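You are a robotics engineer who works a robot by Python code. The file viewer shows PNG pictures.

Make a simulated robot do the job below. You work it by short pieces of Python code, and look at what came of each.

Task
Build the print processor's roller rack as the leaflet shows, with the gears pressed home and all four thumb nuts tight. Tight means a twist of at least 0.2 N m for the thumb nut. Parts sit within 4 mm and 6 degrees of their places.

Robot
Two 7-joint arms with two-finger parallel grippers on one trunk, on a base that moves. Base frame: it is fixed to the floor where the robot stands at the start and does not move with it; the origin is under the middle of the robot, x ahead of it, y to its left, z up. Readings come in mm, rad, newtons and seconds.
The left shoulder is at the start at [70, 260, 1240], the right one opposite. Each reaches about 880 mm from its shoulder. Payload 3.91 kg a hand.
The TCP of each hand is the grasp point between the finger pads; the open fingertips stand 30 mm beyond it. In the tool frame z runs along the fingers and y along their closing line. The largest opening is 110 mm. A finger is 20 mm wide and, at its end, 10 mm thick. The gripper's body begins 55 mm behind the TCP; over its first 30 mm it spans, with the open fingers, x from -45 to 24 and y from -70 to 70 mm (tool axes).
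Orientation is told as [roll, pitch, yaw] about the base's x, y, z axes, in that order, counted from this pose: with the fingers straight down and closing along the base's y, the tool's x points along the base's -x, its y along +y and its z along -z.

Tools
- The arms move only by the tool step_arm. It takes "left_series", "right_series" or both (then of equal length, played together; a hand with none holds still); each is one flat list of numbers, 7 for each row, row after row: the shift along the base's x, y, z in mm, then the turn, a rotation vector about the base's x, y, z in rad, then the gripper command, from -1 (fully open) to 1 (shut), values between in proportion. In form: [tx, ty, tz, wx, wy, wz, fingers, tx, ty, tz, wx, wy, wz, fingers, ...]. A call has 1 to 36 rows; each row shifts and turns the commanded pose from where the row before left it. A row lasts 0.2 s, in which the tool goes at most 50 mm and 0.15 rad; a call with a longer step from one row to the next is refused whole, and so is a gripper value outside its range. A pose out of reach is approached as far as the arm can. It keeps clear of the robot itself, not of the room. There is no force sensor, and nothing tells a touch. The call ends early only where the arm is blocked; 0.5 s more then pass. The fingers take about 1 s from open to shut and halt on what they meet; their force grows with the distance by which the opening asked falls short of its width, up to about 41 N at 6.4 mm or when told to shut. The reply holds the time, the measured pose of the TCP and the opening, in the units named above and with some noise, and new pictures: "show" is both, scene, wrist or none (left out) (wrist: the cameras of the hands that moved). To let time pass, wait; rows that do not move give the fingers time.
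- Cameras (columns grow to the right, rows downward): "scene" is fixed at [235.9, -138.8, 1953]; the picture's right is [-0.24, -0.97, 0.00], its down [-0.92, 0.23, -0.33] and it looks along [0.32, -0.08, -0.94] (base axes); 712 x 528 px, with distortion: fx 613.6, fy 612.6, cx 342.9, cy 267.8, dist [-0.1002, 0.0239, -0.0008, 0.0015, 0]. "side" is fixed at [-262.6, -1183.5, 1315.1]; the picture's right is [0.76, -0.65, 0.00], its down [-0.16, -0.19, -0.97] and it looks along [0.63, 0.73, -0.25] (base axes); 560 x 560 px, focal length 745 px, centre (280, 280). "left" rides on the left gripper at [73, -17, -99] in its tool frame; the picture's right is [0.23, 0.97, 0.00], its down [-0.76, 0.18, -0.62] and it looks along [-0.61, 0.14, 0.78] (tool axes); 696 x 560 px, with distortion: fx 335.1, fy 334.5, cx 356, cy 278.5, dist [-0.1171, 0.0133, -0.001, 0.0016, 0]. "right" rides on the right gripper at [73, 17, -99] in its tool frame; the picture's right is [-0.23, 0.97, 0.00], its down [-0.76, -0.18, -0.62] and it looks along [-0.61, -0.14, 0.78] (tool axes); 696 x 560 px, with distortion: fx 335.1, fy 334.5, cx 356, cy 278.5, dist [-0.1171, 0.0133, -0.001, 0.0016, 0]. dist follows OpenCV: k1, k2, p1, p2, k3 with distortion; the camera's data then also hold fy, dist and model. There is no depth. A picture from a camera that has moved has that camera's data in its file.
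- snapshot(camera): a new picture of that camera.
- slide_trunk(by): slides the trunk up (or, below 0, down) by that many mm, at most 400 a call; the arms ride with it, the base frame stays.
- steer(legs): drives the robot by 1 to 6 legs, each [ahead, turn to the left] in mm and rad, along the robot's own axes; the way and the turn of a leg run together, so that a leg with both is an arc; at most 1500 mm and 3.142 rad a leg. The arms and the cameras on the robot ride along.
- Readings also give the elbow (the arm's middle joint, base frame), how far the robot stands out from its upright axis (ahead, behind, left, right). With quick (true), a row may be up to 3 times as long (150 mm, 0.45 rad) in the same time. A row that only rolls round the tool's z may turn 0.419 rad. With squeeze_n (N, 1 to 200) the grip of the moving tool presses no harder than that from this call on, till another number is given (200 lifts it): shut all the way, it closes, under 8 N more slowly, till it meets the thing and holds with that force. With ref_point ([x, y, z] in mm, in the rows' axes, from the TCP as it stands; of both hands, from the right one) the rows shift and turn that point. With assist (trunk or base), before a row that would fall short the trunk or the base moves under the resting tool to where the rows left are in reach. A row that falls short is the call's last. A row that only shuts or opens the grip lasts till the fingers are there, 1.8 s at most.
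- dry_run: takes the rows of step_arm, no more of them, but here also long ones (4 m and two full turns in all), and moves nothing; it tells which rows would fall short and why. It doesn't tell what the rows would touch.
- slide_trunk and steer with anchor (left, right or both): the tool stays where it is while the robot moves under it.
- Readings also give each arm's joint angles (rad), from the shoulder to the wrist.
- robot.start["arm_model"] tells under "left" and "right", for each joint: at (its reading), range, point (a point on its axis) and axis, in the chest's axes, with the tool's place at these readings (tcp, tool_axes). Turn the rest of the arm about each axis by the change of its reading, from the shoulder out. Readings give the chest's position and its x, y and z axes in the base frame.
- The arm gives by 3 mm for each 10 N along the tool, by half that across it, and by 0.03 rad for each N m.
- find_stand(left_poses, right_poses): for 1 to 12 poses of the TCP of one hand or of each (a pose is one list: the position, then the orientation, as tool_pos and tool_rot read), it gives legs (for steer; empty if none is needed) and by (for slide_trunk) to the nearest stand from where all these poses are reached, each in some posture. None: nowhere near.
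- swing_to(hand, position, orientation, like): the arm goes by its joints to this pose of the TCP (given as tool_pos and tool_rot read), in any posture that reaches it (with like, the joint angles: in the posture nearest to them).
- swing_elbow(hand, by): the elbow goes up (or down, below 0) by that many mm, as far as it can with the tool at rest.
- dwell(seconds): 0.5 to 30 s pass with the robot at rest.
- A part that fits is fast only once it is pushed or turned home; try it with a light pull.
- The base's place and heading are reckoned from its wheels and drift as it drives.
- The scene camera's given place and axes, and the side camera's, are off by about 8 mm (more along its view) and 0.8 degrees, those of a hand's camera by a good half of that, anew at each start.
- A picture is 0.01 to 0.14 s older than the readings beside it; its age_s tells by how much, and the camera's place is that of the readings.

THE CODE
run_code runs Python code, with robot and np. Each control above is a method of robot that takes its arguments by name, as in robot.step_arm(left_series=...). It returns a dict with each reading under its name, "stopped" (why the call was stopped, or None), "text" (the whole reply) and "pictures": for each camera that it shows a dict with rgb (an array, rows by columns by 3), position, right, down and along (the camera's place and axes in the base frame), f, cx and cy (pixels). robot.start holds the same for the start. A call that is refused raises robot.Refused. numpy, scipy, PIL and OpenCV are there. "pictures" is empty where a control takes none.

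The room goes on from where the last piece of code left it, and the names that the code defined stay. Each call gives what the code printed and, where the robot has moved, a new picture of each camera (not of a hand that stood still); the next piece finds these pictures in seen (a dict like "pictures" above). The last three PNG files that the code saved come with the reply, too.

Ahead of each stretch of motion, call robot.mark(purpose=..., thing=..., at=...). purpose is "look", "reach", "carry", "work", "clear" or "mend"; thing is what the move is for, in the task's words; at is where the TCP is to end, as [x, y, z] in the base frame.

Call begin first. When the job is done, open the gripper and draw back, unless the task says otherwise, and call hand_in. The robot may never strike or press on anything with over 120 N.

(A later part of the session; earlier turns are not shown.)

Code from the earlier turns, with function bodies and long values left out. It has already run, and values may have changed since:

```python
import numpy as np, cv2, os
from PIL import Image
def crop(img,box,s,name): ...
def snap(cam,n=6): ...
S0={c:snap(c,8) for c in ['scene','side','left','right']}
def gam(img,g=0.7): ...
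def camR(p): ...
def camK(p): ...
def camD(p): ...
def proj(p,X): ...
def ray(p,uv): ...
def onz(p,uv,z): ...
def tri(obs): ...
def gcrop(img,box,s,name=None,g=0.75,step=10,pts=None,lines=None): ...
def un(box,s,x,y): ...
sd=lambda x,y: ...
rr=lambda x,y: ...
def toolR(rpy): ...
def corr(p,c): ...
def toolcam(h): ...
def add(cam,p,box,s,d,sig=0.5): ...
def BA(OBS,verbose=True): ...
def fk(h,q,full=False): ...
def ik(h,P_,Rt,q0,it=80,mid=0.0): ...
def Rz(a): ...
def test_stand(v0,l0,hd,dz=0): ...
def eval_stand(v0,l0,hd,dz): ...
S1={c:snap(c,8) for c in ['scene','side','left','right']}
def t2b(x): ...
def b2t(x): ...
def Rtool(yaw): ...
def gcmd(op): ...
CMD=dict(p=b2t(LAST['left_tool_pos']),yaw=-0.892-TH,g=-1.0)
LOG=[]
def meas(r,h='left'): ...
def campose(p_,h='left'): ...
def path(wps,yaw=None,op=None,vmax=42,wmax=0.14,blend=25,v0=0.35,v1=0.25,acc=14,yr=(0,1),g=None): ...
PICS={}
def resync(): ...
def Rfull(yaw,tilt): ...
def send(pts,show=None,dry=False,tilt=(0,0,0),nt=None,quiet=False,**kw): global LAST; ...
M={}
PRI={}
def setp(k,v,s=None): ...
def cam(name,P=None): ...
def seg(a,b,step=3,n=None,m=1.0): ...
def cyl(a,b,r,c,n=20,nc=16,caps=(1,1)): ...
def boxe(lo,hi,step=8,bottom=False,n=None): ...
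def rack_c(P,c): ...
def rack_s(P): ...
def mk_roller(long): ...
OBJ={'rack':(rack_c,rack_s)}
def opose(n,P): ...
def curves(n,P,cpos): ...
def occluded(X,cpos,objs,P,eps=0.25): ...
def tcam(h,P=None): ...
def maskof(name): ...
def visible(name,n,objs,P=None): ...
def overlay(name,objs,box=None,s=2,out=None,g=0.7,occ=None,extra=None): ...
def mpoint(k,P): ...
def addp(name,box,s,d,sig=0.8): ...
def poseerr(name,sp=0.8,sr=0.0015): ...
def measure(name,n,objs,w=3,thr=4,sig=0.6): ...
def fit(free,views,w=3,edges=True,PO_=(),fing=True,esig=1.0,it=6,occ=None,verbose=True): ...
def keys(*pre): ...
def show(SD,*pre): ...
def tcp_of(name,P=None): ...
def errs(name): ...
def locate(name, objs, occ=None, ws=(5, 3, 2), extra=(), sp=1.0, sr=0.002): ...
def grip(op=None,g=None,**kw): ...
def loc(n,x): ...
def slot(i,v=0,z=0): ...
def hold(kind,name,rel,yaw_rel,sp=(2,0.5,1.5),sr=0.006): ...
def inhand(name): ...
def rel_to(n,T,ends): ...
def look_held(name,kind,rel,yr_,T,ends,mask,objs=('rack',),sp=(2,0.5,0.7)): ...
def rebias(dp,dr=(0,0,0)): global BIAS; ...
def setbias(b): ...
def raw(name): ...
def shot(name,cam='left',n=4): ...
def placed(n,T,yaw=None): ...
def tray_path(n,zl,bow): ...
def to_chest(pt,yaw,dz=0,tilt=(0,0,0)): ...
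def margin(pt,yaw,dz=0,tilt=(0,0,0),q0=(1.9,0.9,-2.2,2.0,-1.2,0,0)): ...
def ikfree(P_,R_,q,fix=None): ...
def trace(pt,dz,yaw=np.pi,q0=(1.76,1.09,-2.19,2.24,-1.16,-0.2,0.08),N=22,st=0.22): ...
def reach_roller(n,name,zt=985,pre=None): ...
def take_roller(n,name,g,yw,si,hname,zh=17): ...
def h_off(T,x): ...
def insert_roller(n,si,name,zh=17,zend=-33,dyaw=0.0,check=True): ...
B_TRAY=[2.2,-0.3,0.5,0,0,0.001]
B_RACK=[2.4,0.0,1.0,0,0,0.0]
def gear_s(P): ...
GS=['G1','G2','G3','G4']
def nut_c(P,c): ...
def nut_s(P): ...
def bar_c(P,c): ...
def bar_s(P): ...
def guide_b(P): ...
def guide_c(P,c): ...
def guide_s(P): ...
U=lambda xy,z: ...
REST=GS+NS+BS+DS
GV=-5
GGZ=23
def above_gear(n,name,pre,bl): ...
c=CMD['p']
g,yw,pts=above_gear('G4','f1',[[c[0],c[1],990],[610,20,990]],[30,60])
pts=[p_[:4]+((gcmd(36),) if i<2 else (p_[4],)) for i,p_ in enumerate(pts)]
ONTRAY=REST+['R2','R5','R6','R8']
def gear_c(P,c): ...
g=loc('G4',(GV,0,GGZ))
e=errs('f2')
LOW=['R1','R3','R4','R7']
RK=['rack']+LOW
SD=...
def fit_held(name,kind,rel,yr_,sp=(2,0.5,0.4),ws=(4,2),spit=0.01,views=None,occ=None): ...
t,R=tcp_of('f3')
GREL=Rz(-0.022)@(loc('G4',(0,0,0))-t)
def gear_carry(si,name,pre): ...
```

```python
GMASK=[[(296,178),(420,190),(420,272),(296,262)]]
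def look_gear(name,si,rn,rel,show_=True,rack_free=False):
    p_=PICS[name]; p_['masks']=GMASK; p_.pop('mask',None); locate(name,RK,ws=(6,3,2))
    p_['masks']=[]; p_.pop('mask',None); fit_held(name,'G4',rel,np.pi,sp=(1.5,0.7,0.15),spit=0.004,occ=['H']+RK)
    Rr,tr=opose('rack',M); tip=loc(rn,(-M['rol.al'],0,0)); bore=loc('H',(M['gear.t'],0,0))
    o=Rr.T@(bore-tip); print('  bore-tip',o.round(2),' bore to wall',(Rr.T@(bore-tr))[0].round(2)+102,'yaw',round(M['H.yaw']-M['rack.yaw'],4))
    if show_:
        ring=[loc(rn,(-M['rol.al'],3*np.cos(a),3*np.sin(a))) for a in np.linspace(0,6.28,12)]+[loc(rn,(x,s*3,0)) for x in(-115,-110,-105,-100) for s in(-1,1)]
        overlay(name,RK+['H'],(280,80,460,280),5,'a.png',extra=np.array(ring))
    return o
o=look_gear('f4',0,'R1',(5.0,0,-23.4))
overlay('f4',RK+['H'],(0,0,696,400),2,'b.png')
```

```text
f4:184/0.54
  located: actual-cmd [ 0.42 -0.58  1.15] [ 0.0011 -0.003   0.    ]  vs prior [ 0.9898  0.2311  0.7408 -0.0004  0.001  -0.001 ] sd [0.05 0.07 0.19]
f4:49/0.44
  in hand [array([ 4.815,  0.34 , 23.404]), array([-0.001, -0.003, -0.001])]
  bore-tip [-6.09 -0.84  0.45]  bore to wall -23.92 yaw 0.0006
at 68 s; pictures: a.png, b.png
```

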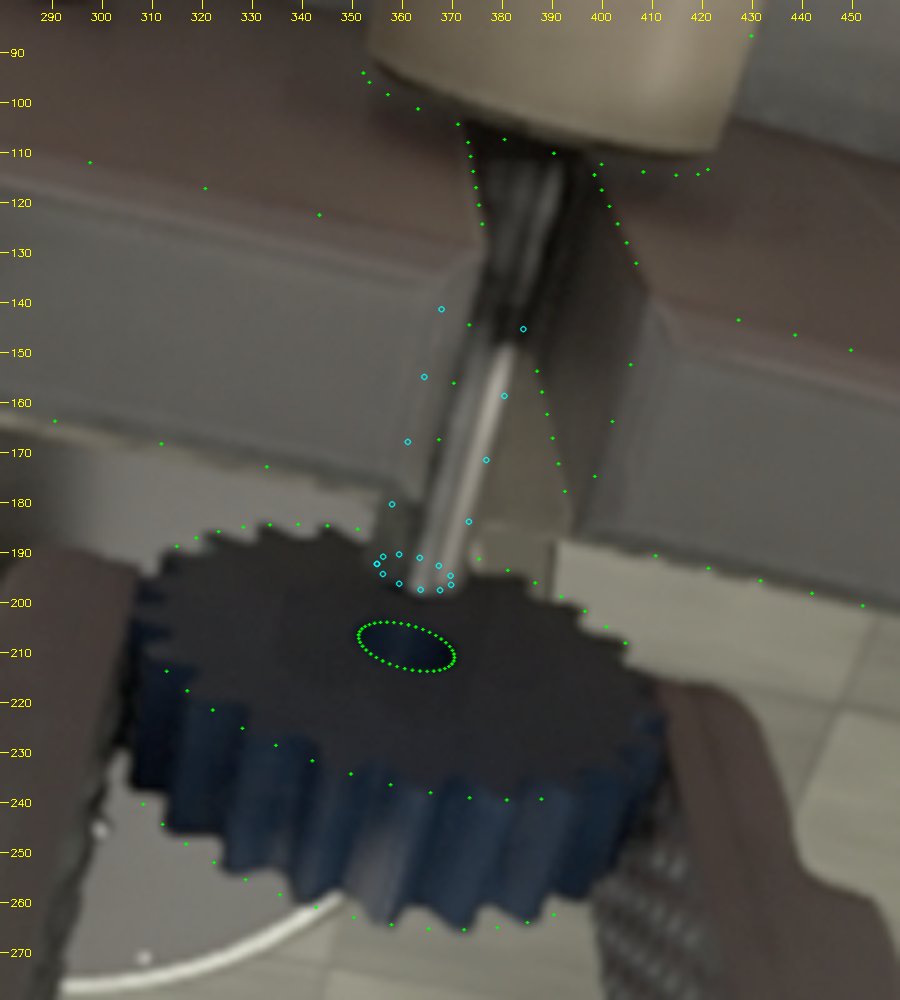

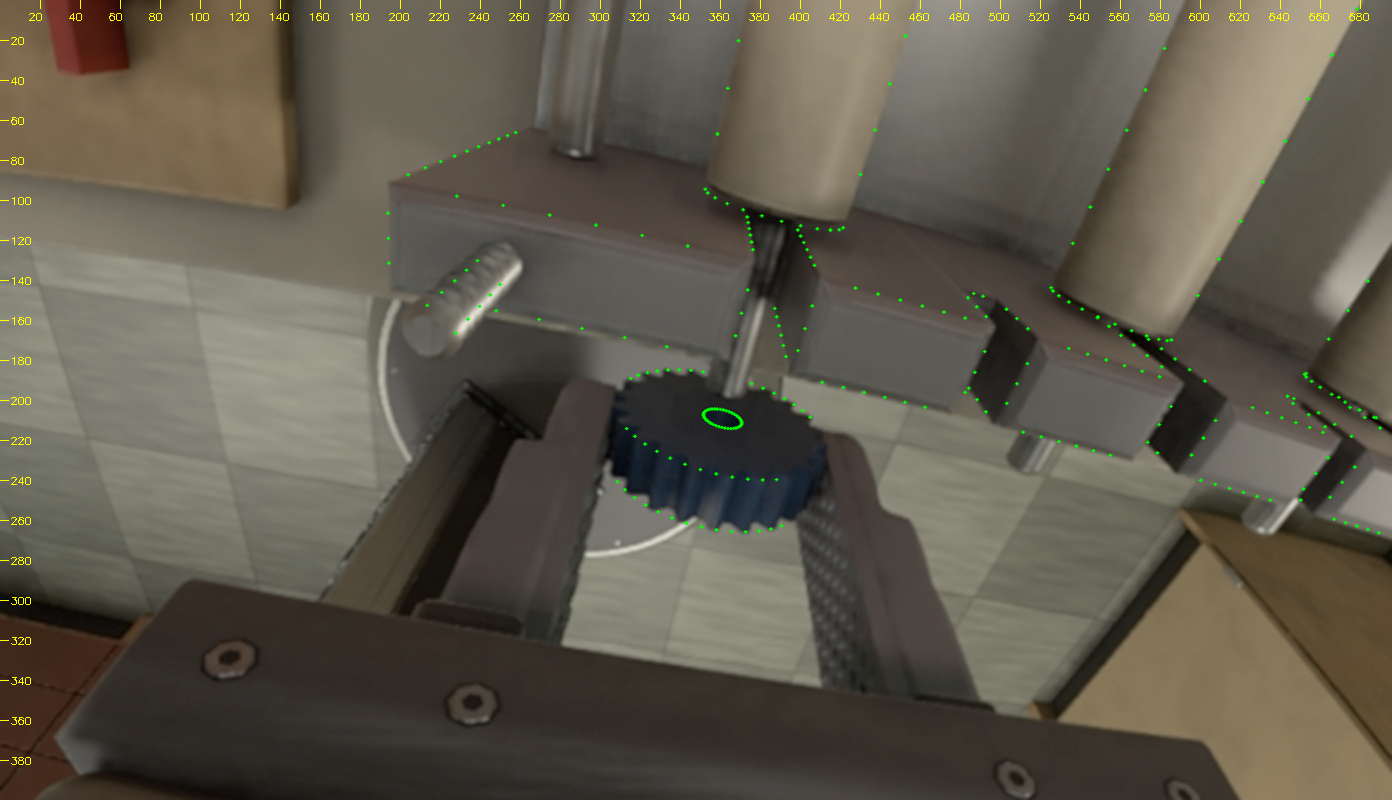

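```python
rebias((0.1,-0.45,0.1))
def gpose(si,b): return slot(si,b-M['gear.t']-4.9,-32.8+23.4)   # TCP for the gear's back face at rack-local b
ywr=np.pi+M['rack.yaw']
print(CMD['p'],gpose(0,-126))
CMD0=CMD['p'].copy()
robot.mark(purpose='work',thing='gear',at=list(t2b(gpose(0,-104))))
# the measured place of the bore is the start: -125.9 along the rack
rebias(gpose(0,-125.9)*[1,0,1]-CMD['p']*[1,0,1]+[0,0,0.1])
send([(*gpose(0,b),ywr,1) for b in(-122,-119,-116)])
shot('f5'); o=look_gear('f5',0,'R1',(4.9,0,-23.4))
```

```text
[ 431.68389664 -101.85759929  926.07904381] [ 431.89628357 -101.40202569  926.57904381]
t69.0 n3 cmd [ 441.9 -101.2  926.6] yaw 3.159 err [-0.4 -1.9 -1.5] [ 0.0041 -0.0039  0.0022] open 42.4 q [ 1.54  0.13 -2.07  2.11 -1.15 -0.28  0.93]
  cam-derived err [-0.8 -0.3 -0.1] [ 0.0018 -0.0014  0.0039]
f5:180/0.59
  located: actual-cmd [ 0.22 -0.17  0.26] [ 0.0022 -0.002   0.001 ]  vs prior [ 0.8172  0.8959  1.0507 -0.0008  0.0006 -0.002 ] sd [0.06 0.06 0.17]
f5:22/0.80
  in hand [array([ 4.978, -0.495, 23.416]), array([-0.002, -0.002, -0.   ])]
  bore-tip [4.18 0.43 0.14]  bore to wall -13.659999999999997 yaw 0.0013
at 69 s; pictures: scene, left, side, a.png
```

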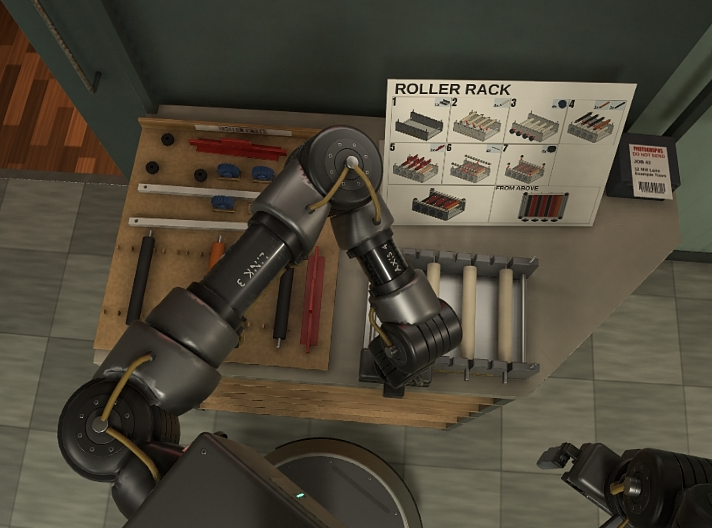

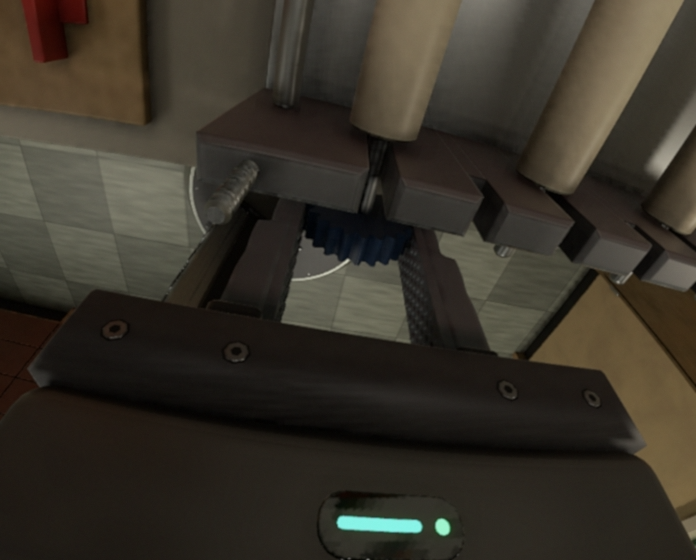

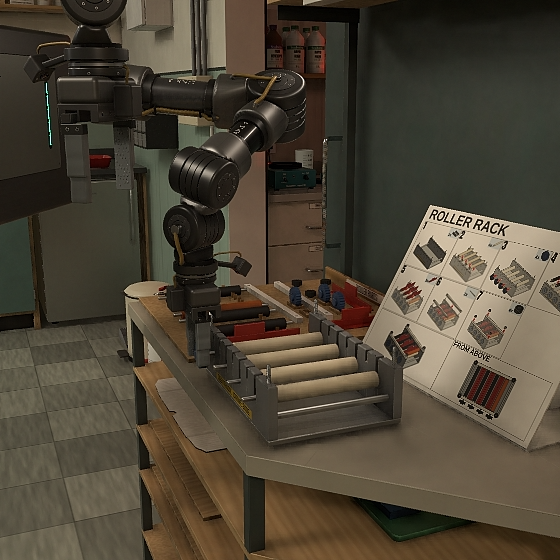

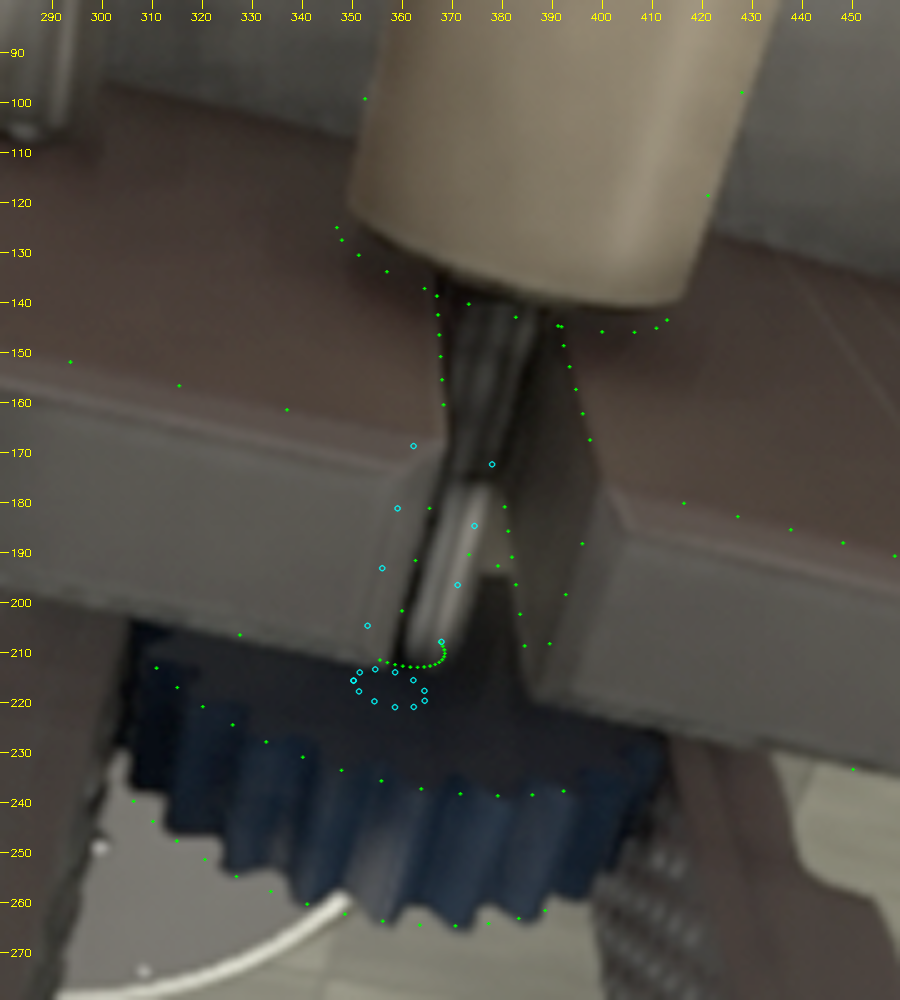

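```python
RACK0={k:M['rack.'+k] for k in('v','l','yaw')}
def rack_shift(masks=None):
    for c,k in(('scene','_s'),('side','_d')):
        shot(k,c,4)
    old={k:M[k] for k in('rack.v','rack.l','rack.yaw')}
    for w in(3,2): fit(list(old),{'_s':['rack'],'_d':['rack']},w=w,fing=False,it=2,occ=RK,verbose=False)
    d=[round(M[k]-v,4) for k,v in old.items()]; M.update(old); print('  rack shift',d); return d
def press_state(name,rn):
    p_=PICS[name]; p_['masks']=GMASK; p_.pop('mask',None); locate(name,['rack'],occ=RK,ws=(8,4,2))
    for n in LOW:
        if abs(M[n+'.l']-CMD['p'][1])<80:
            v0=M[n+'.v']; PRI[n+'.v']=(v0,3)
            for w in(8,4,2): fit([n+'.v',n+'.l'],{name:[n]},w=w,fing=False,it=2,occ=RK,verbose=False)
            print('  ',n,'axial %.2f'%(opose('rack',M)[0].T@(opose(n,M)[1]-opose('rack',M)[1]))[0],end='')
    t,R=tcp_of(name); Rr,tr=opose('rack',M); b=(Rr.T@(t+R@[4.9+M['gear.t'],0,23.4]-tr))[0]; print('  back face at %.2f (if it has not slipped)'%b); return b
rack_shift(); press_state('f4','R1'); press_state('f5','R1')
send([(*gpose(0,b),ywr,1) for b in(-113,-110.5,-108)])
shot('f6'); press_state('f6','R1'); rack_shift()
Image.fromarray(np.hstack([gcrop(PICS[k]['rgb'],(290,90,450,290),4,g=0.55) for k in('f5','f6')])).save('a.png')
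```

```text
rack shift [np.float64(0.0879), np.float64(0.0306), np.float64(-0.0005)]
f4:147/0.62
  located: actual-cmd [ 0.45 -0.62  1.1 ] [ 0.0015 -0.0032  0.0006]  vs prior [ 1.0228  0.19    0.6818  0.      0.0008 -0.0004] sd [0.05 0.07 0.19]
   R1 axial 1.70   R3 axial 0.16  back face at -125.80 (if it has not slipped)
f5:140/0.44
  located: actual-cmd [ 0.23 -0.2   0.17] [ 0.0032 -0.002   0.0018]  vs prior [ 0.8272  0.8669  0.9603  0.0003  0.0007 -0.0013] sd [0.06 0.06 0.18]
   R1 axial 2.09   R3 axial 0.12  back face at -115.73 (if it has not slipped)
t69.8 n3 cmd [ 449.9 -101.1  926.6] yaw 3.159 err [-0.4 -0.8 -0.3] [ 0.003  -0.0019  0.0012] open 42.4 q [ 1.54  0.15 -2.07  2.1  -1.14 -0.27  0.9 ]
  cam-derived err [0.3 1.3 0.4] [ 0.0032 -0.0025  0.0003]
f6:133/0.43
  located: actual-cmd [-0.17  0.06  0.13] [ 0.0029 -0.0011  0.0003]  vs prior [-0.1179 -0.1823  0.0805 -0.0002  0.0011 -0.0005] sd [0.07 0.08 0.19]
   R1 axial 1.99   R3 axial 0.03  back face at -108.14 (if it has not slipped)
  rack shift [np.float64(0.0149), np.float64(-0.0194), np.float64(0.0)]
at 70 s; pictures: scene, left, side, a.png
```

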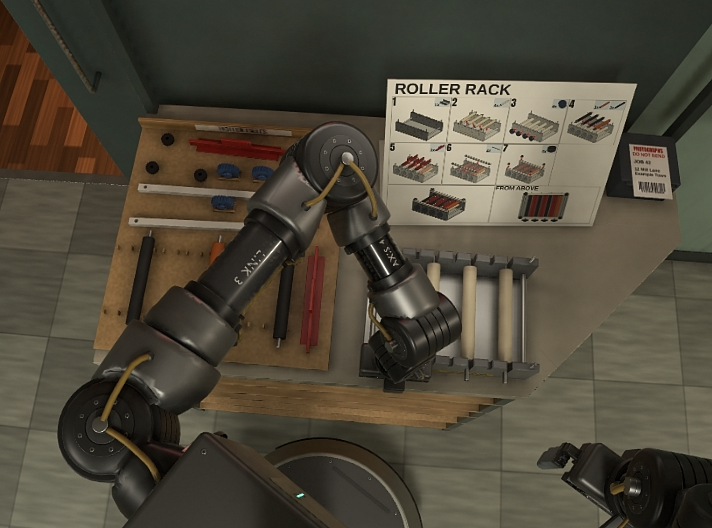

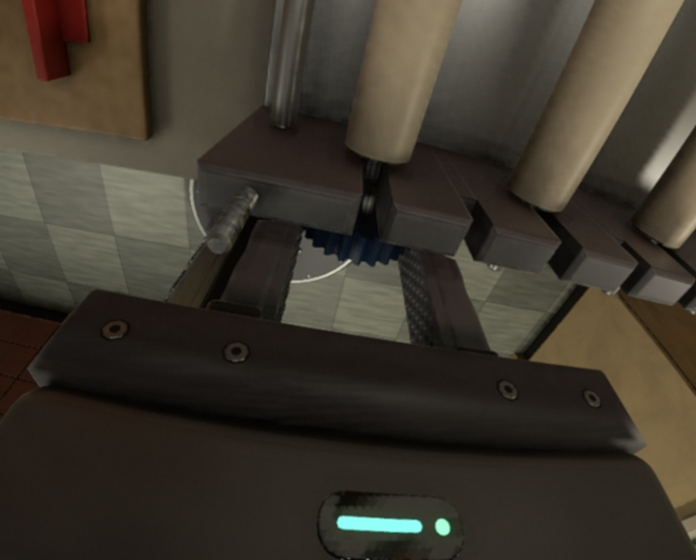

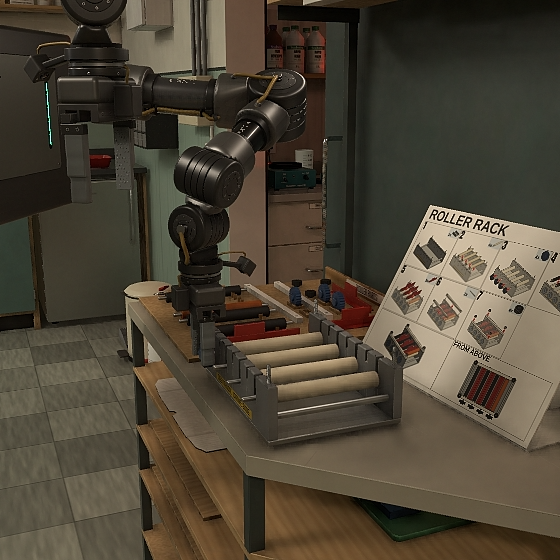

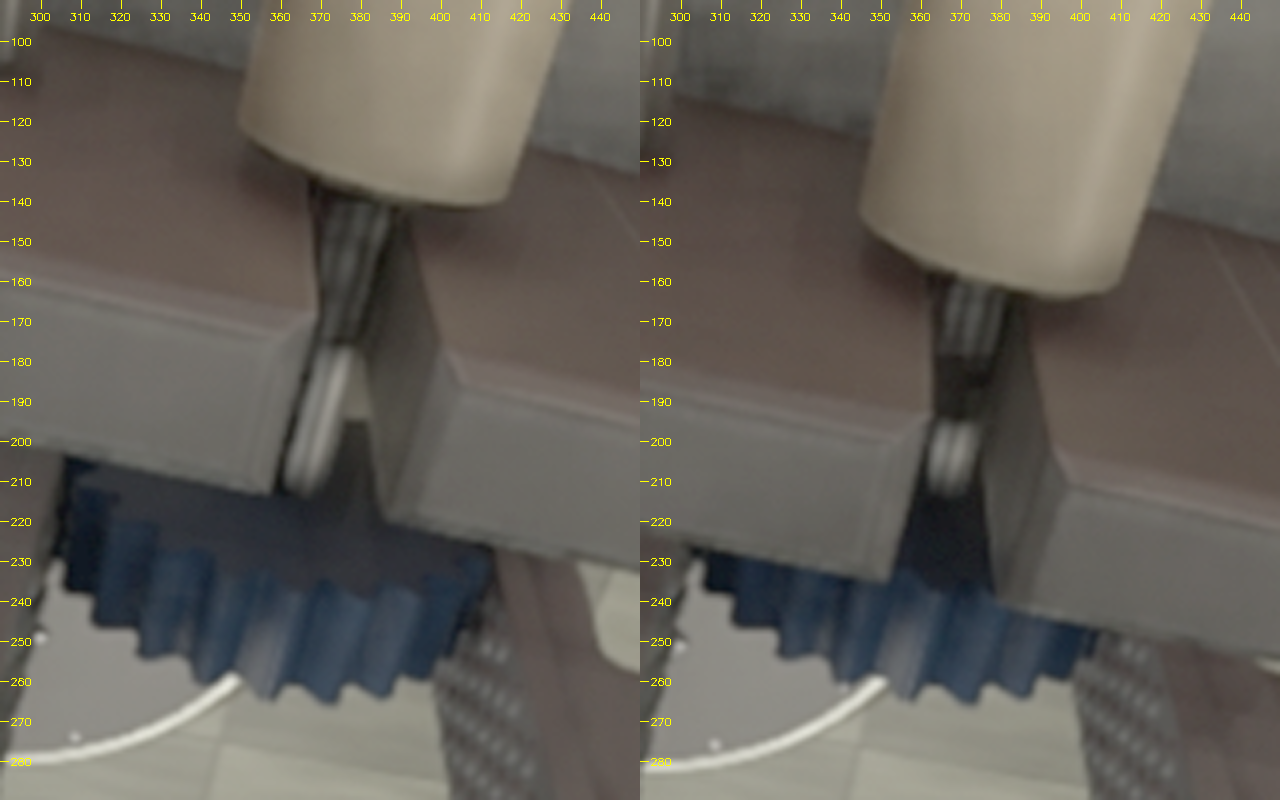

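```python
send([(*gpose(0,b),ywr,1) for b in(-106,-104)])
shot('f7'); press_state('f7','R1'); rack_shift()
Image.fromarray(np.hstack([gcrop(PICS[k]['rgb'],(290,110,450,290),4,g=0.55) for k in('f6','f7')])).save('a.png')
```

```text
t70.5 n2 cmd [ 453.9 -101.   926.6] yaw 3.159 err [-4.5 -0.9  0. ] [ 0.003  -0.0019  0.0002] open 42.4 q [ 1.54  0.15 -2.07  2.1  -1.14 -0.27  0.89]
  cam-derived err [-3.8  1.2  0.7] [ 0.003  -0.0017 -0.0013]
f7:131/0.47
  located: actual-cmd [-4.37  0.01  0.41] [ 0.0029 -0.0007 -0.0007]  vs prior [-0.1859 -0.1224  0.0304 -0.0001  0.0011 -0.0002] sd [0.08 0.08 0.19]
   R1 axial 2.04   R3 axial 0.02  back face at -108.35 (if it has not slipped)
  rack shift [np.float64(0.0178), np.float64(-0.0973), np.float64(0.0003)]
at 70 s; pictures: scene, side, a.png
```

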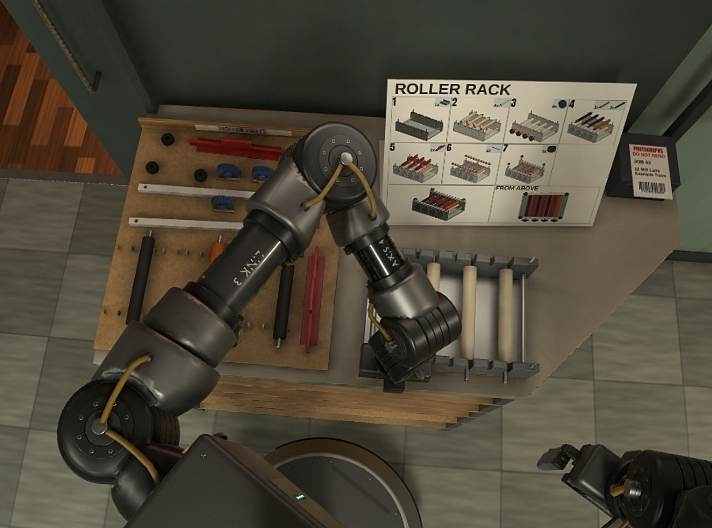

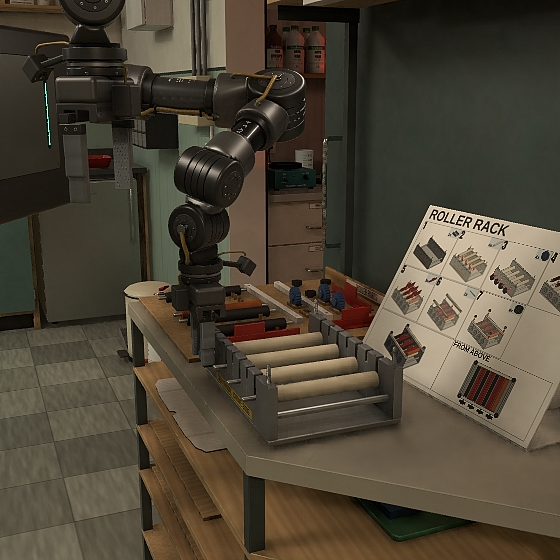

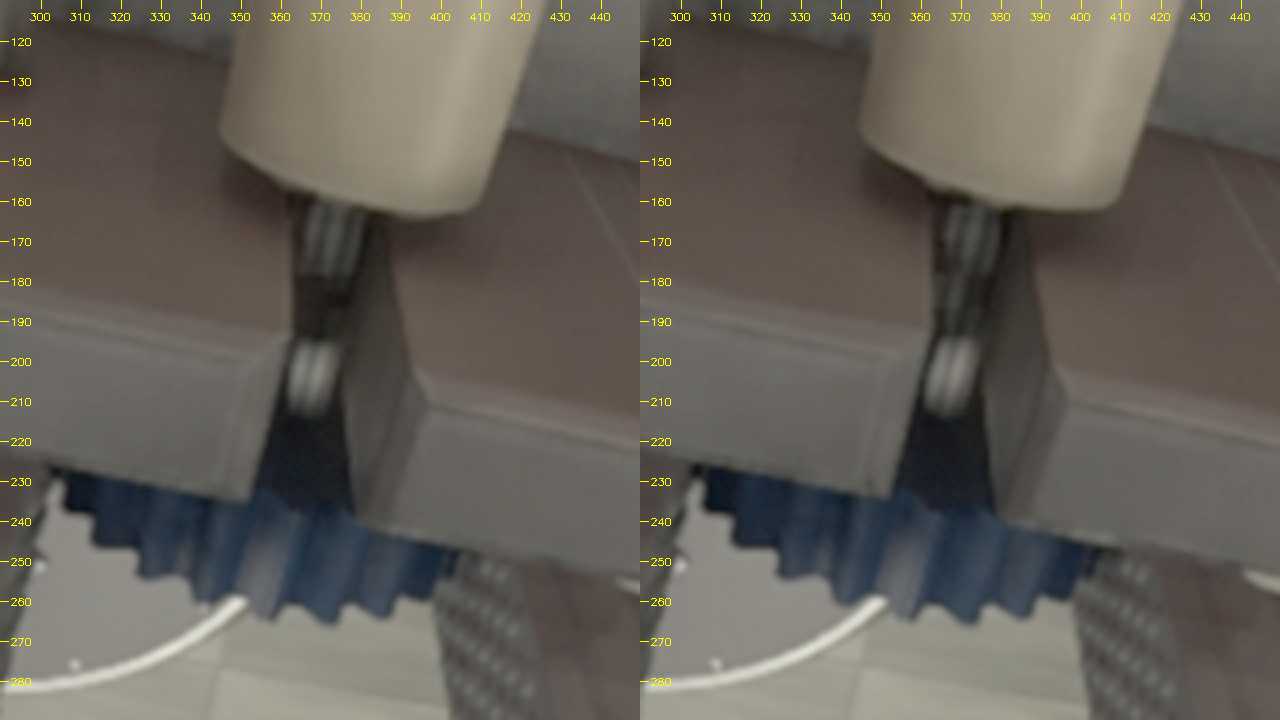

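```python
send([(*gpose(0,b),ywr,1) for b in(-102.5,-101)])
shot('f8'); press_state('f8','R1'); rack_shift()
Image.fromarray(np.hstack([gcrop(PICS[k]['rgb'],(290,110,450,290),4,g=0.55) for k in('f7','f8')])).save('a.png')
for l in LOG[-4:]: print(l[1]['left_joint angles'],l[1]['left_tool_rot'],l[1]['chest position'],l[1]['trunk travel left (down, up)'])
```

```text
t71.1 n2 cmd [ 456.9 -101.   926.6] yaw 3.159 err [-7.4 -1.   0. ] [0.0039 0.0051 0.0022] open 42.4 q [ 1.54  0.16 -2.07  2.09 -1.14 -0.26  0.88]
  cam-derived err [-7.  -0.8  0.4] [ 0.0027  0.007  -0.0002]
f8:129/0.46
  located: actual-cmd [-7.2  -0.14  0.46] [0.0028 0.0068 0.0002]  vs prior [ 0.0238  0.7574  0.256  -0.0005  0.0008 -0.0008] sd [0.08 0.08 0.2 ]
   R1 axial 1.98   R3 axial -0.01  back face at -108.36 (if it has not slipped)
  rack shift [np.float64(-0.0162), np.float64(-0.1251), np.float64(0.0008)]
[1.538, 0.129, -2.072, 2.112, -1.15, -0.281, 0.934] [-0.004, 0.004, 2.823] [86.9, -22.8, 1318.8] [-829.0, 111.0]
[1.541, 0.148, -2.072, 2.101, -1.143, -0.272, 0.902] [-0.003, 0.002, 2.822] [86.6, -22.7, 1318.7] [-829.0, 111.0]
[1.539, 0.152, -2.072, 2.098, -1.141, -0.271, 0.894] [-0.003, 0.002, 2.821] [85.7, -21.2, 1317.9] [-829.0, 111.0]
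[1.539, 0.159, -2.068, 2.093, -1.136, -0.264, 0.881] [-0.004, -0.005, 2.823] [84.4, -21.7, 1318.8] [-829.0, 111.0]
at 71 s; pictures: scene, side, a.png
```

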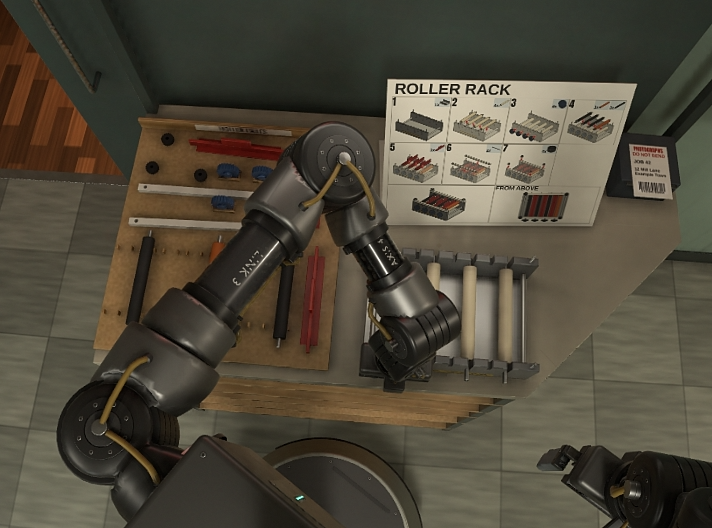

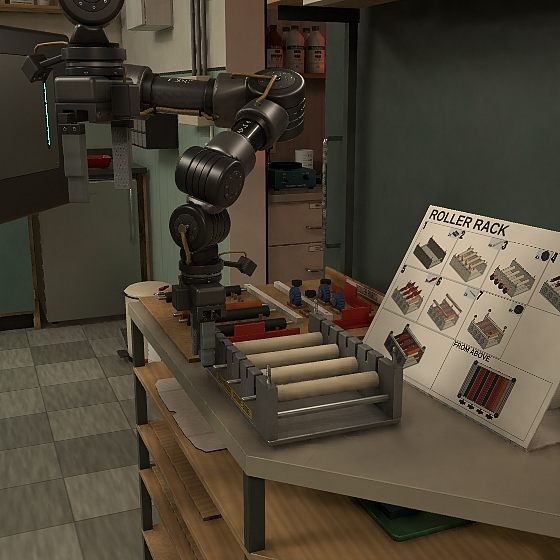

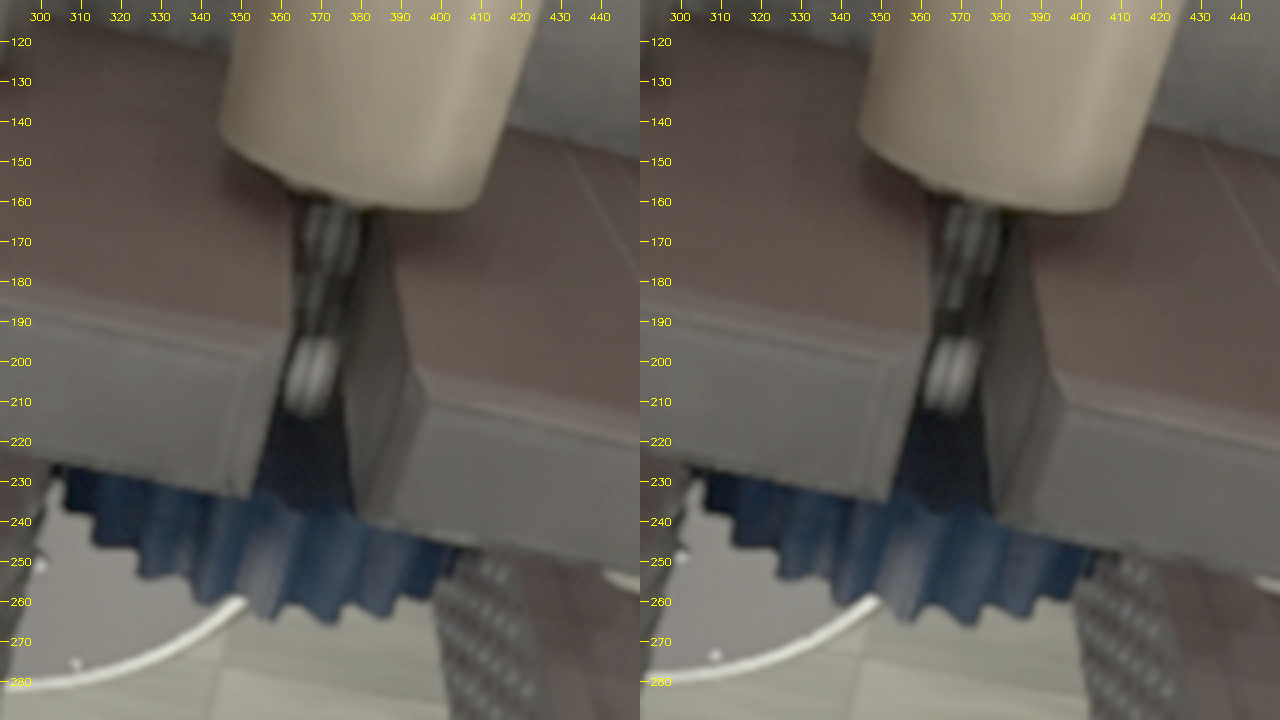

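```python
send([(*gpose(0,b),ywr,1) for b in(-107,-111,-112.5)])
shot('f9'); press_state('f9','R1')
Image.fromarray(np.hstack([gcrop(PICS[k]['rgb'],(290,110,450,290),4,g=0.55) for k in('f8','f9')])).save('a.png')
```

```text
t72.1 n3 cmd [ 445.4 -101.2  926.6] yaw 3.159 err [ 1.3 -0.7 -0.7] [ 0.0031 -0.0029  0.0012] open 42.4 q [ 1.54  0.14 -2.07  2.11 -1.15 -0.28  0.92]
  cam-derived err [0.  0.2 1.4] [ 0.002  -0.001   0.0025]
f9:132/0.44
  located: actual-cmd [1.26 0.36 0.34] [ 0.0022 -0.0009  0.0009]  vs prior [ 0.5788  0.6363 -0.0271 -0.0004  0.001  -0.0009] sd [0.07 0.06 0.18]
   R1 axial 1.63   R3 axial 0.07  back face at -111.21 (if it has not slipped)
at 72 s; pictures: scene, right, side, a.png
```

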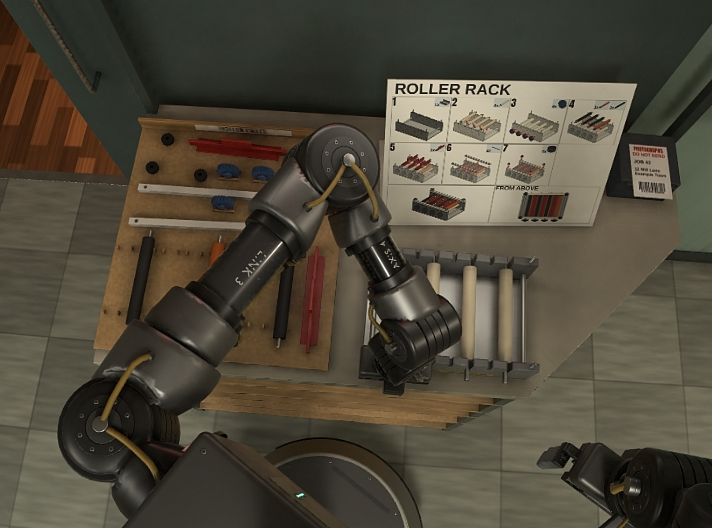

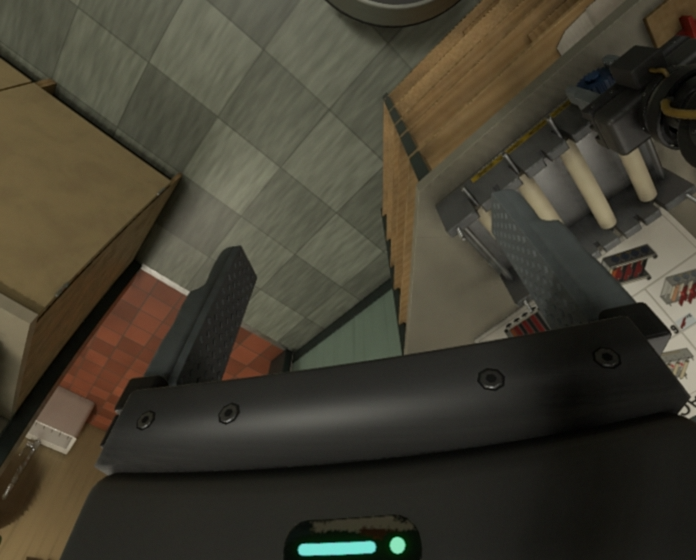

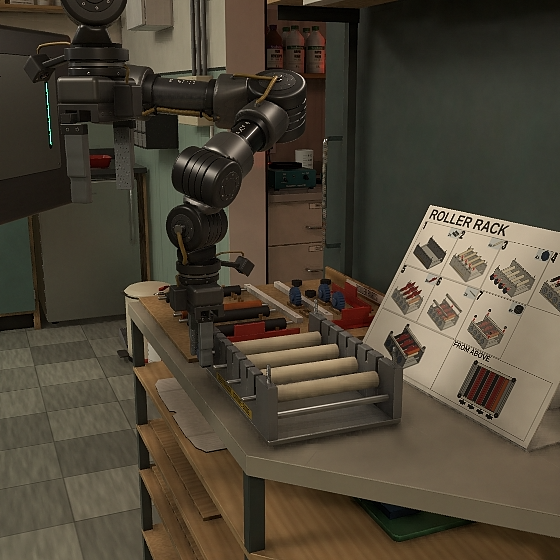

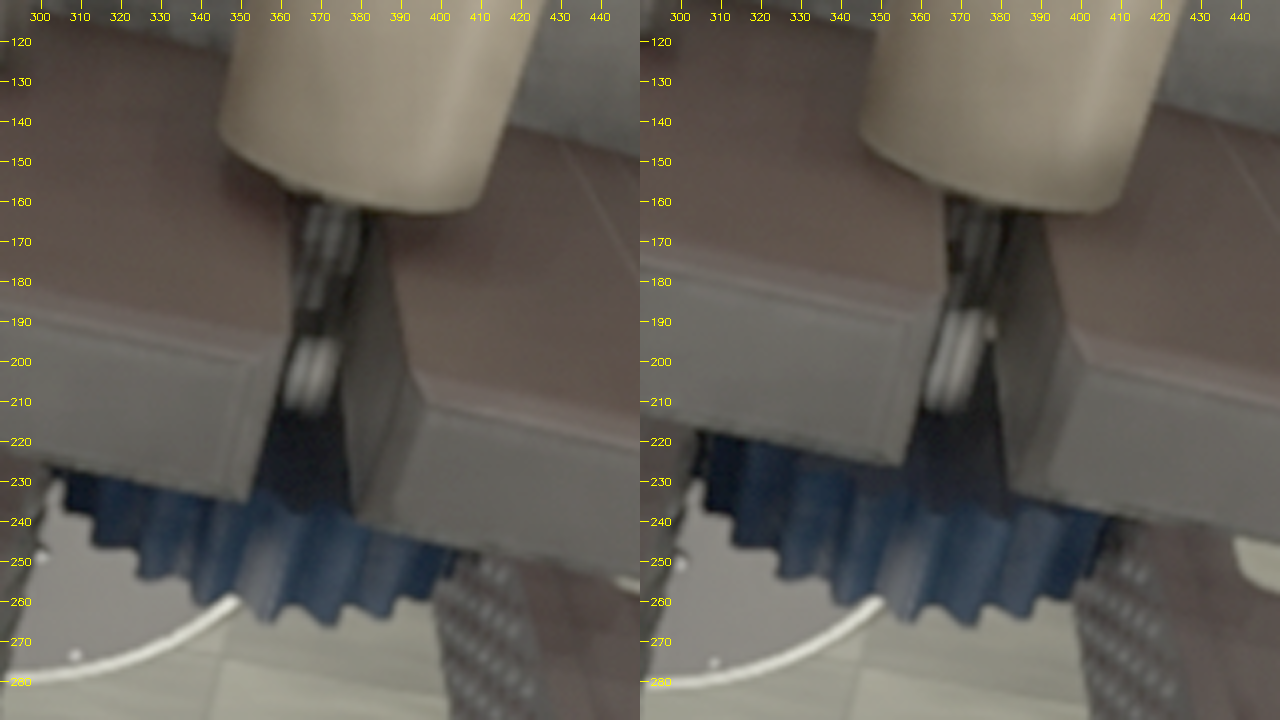

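```python
send([(*gpose(0,b),ywr,1) for b in(-114.2,)])
shot('f10'); press_state('f10','R1')
Image.fromarray(np.hstack([gcrop(PICS[k]['rgb'],(290,110,450,290),4,g=0.55) for k in('f9','f10')])).save('a.png')
```

```text
t72.8 n1 cmd [ 443.7 -101.2  926.6] yaw 3.159 err [-0.4  0.4 -0.2] [ 0.0041 -0.0029  0.0032] open 42.4 q [ 1.54  0.14 -2.07  2.11 -1.15 -0.28  0.93]
  cam-derived err [0.1 0.8 1.1] [ 0.0012 -0.0028  0.0014]
f10:136/0.47
  located: actual-cmd [0.53 0.61 0.22] [ 0.0028 -0.0018  0.0015]  vs prior [ 0.693   0.0285 -0.2348  0.0002  0.001  -0.0008] sd [0.06 0.07 0.18]
   R1 axial -0.85   R3 axial 0.09  back face at -113.61 (if it has not slipped)
at 73 s; pictures: scene, side, a.png
```

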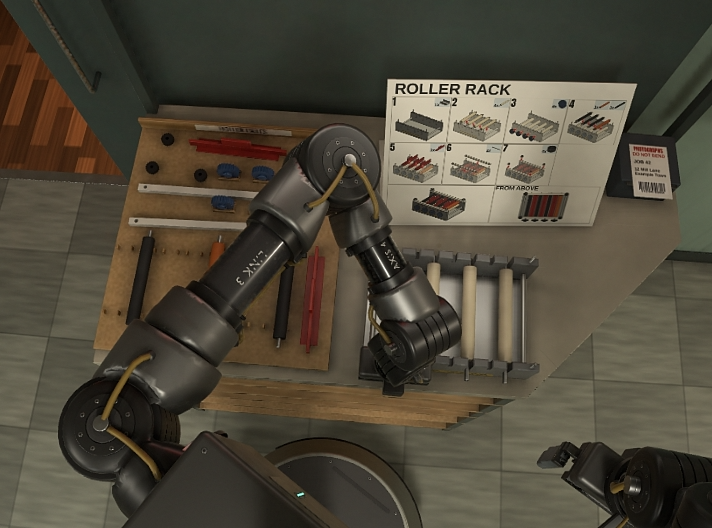

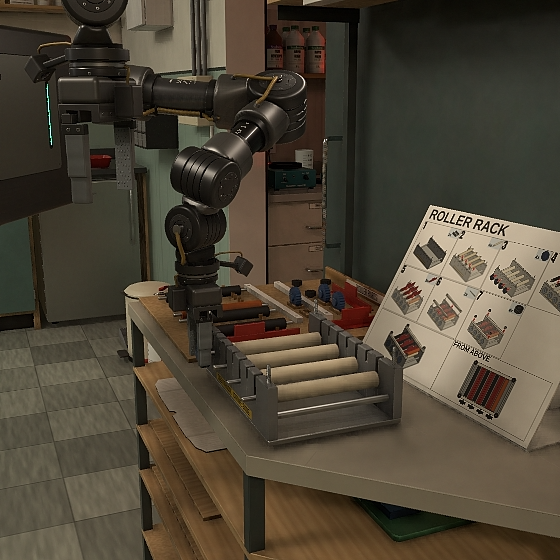

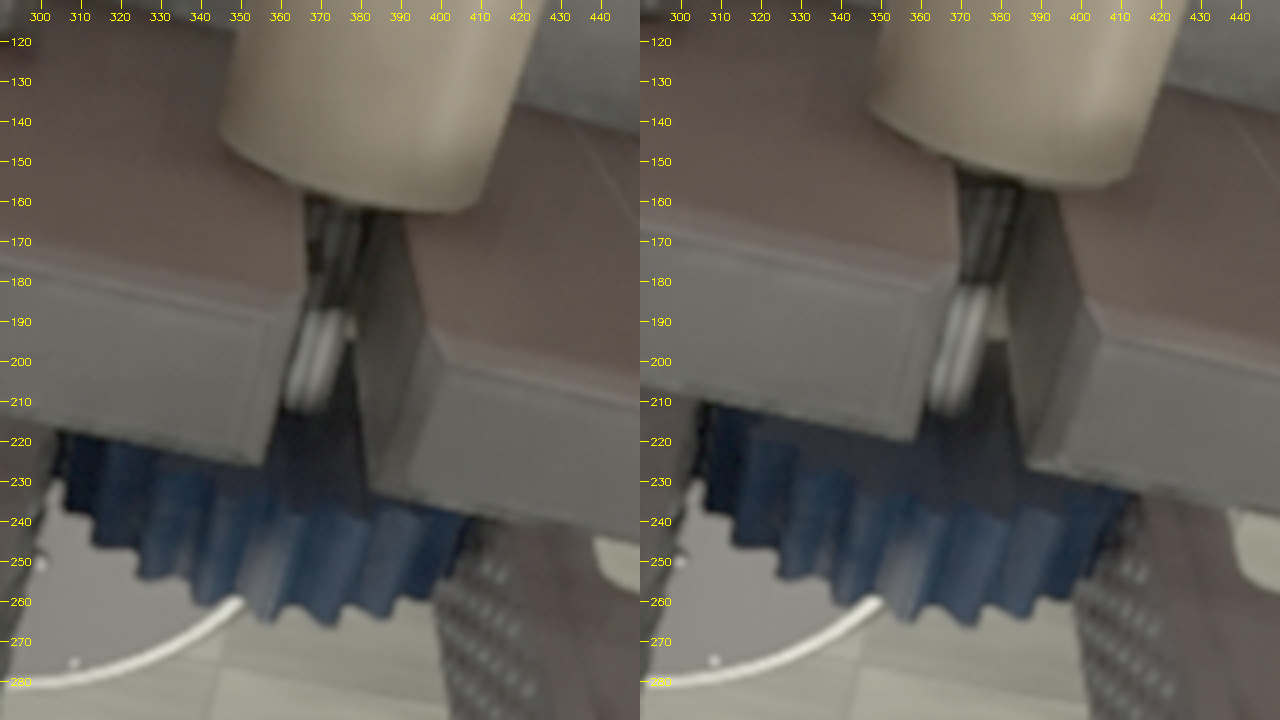

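```python
sA=snap('side',16); sB=snap('scene',16); sC=snap('right',8)
gcrop(sA['rgb'],(450,352,525,427),12,'a.png',g=1,step=5)
gcrop(S1['scene']['rgb'],(508,184,580,232),14,'b.png',g=1,step=5)
gcrop(S0['right']['rgb'],(118,328,178,380),14,'c.png',g=0.8,step=5)
```

```text
at 73 s; pictures: a.png, b.png, c.png
```

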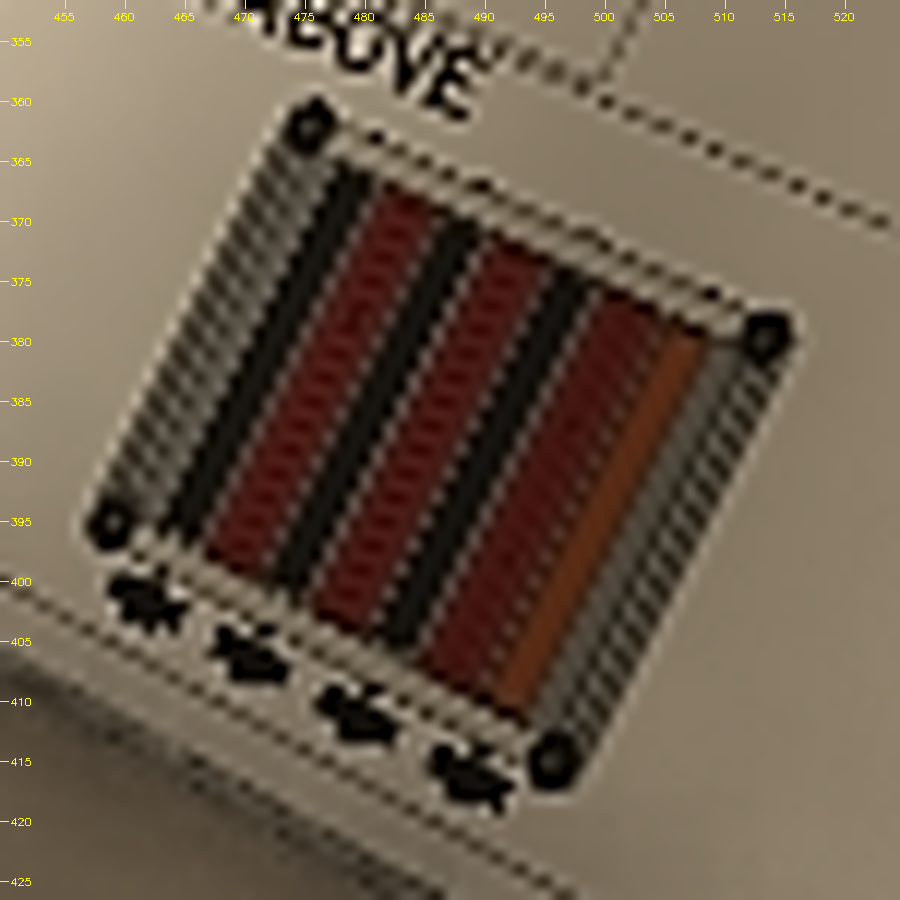

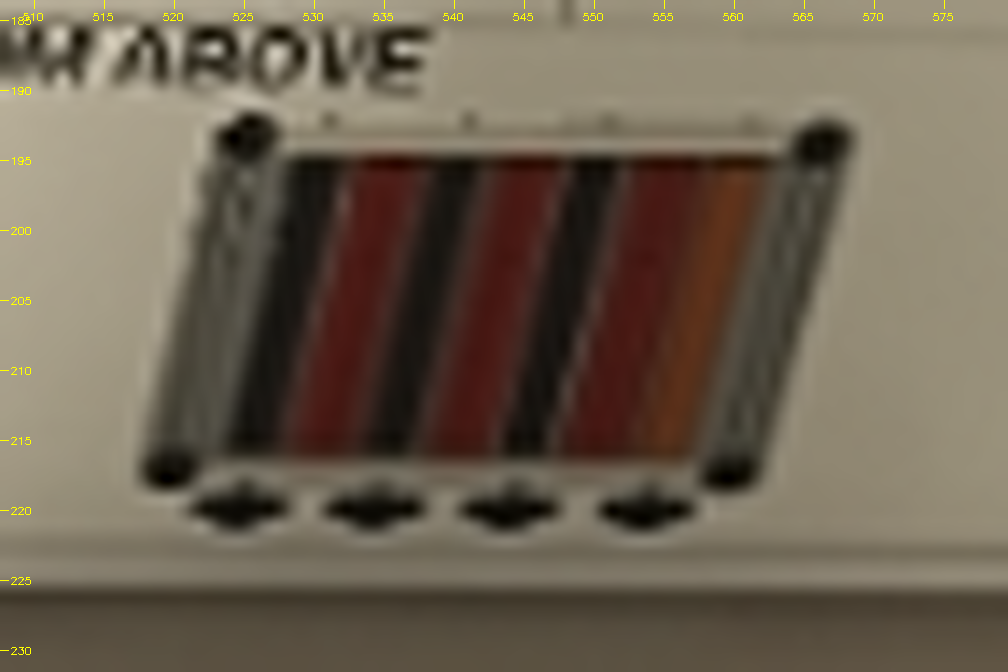

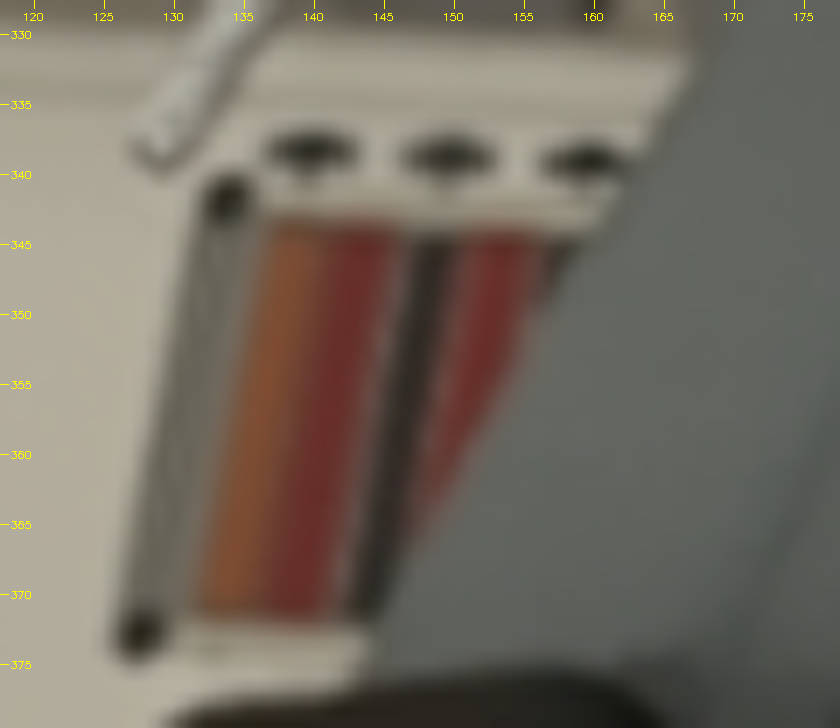

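```python
for nuts,gears in [([(311,127),(765,338),(553,762),(111,523)],[(148,602),(250,656),(358,716),(470,777)]),([(246,137),(823,142),(728,473),(171,469)],[(240,508),(375,508),(510,510),(645,511)])]:
    Hh=cv2.getPerspectiveTransform(np.float32(nuts),np.float32([(-135,95),(135,95),(135,-95),(-135,-95)]))
    print(cv2.perspectiveTransform(np.float32([gears]),Hh).round(1))
# same test for the right hand camera, via the leaflet's plane
Hh=cv2.getPerspectiveTransform(np.float32([(311,127),(765,338),(553,762),(111,523)]),np.float32([(90,90),(900,90),(900,660),(90,660)]))
im=gcrop(sA['rgb'],(450,352,525,427),12,g=1,step=0); w_=cv2.warpPerspective(im,Hh,(1000,820),flags=cv2.INTER_CUBIC)
for y in(-102,-110,-122): cv2.line(w_,(0,int(660+(-95-y)*3)),(1000,int(660+(-95-y)*3)),(0,255,0),1)
Image.fromarray(w_).save('a.png')
```

```text
[[[ -96.  -116.9]
  [ -31.9 -116.2]
  [  34.4 -116.4]
  [ 100.7 -116.2]]]
[[[ -97.3 -117.9]
  [ -31.7 -117.3]
  [  34.1 -118. ]
  [  99.9 -118. ]]]
at 73 s; pictures: a.png
```

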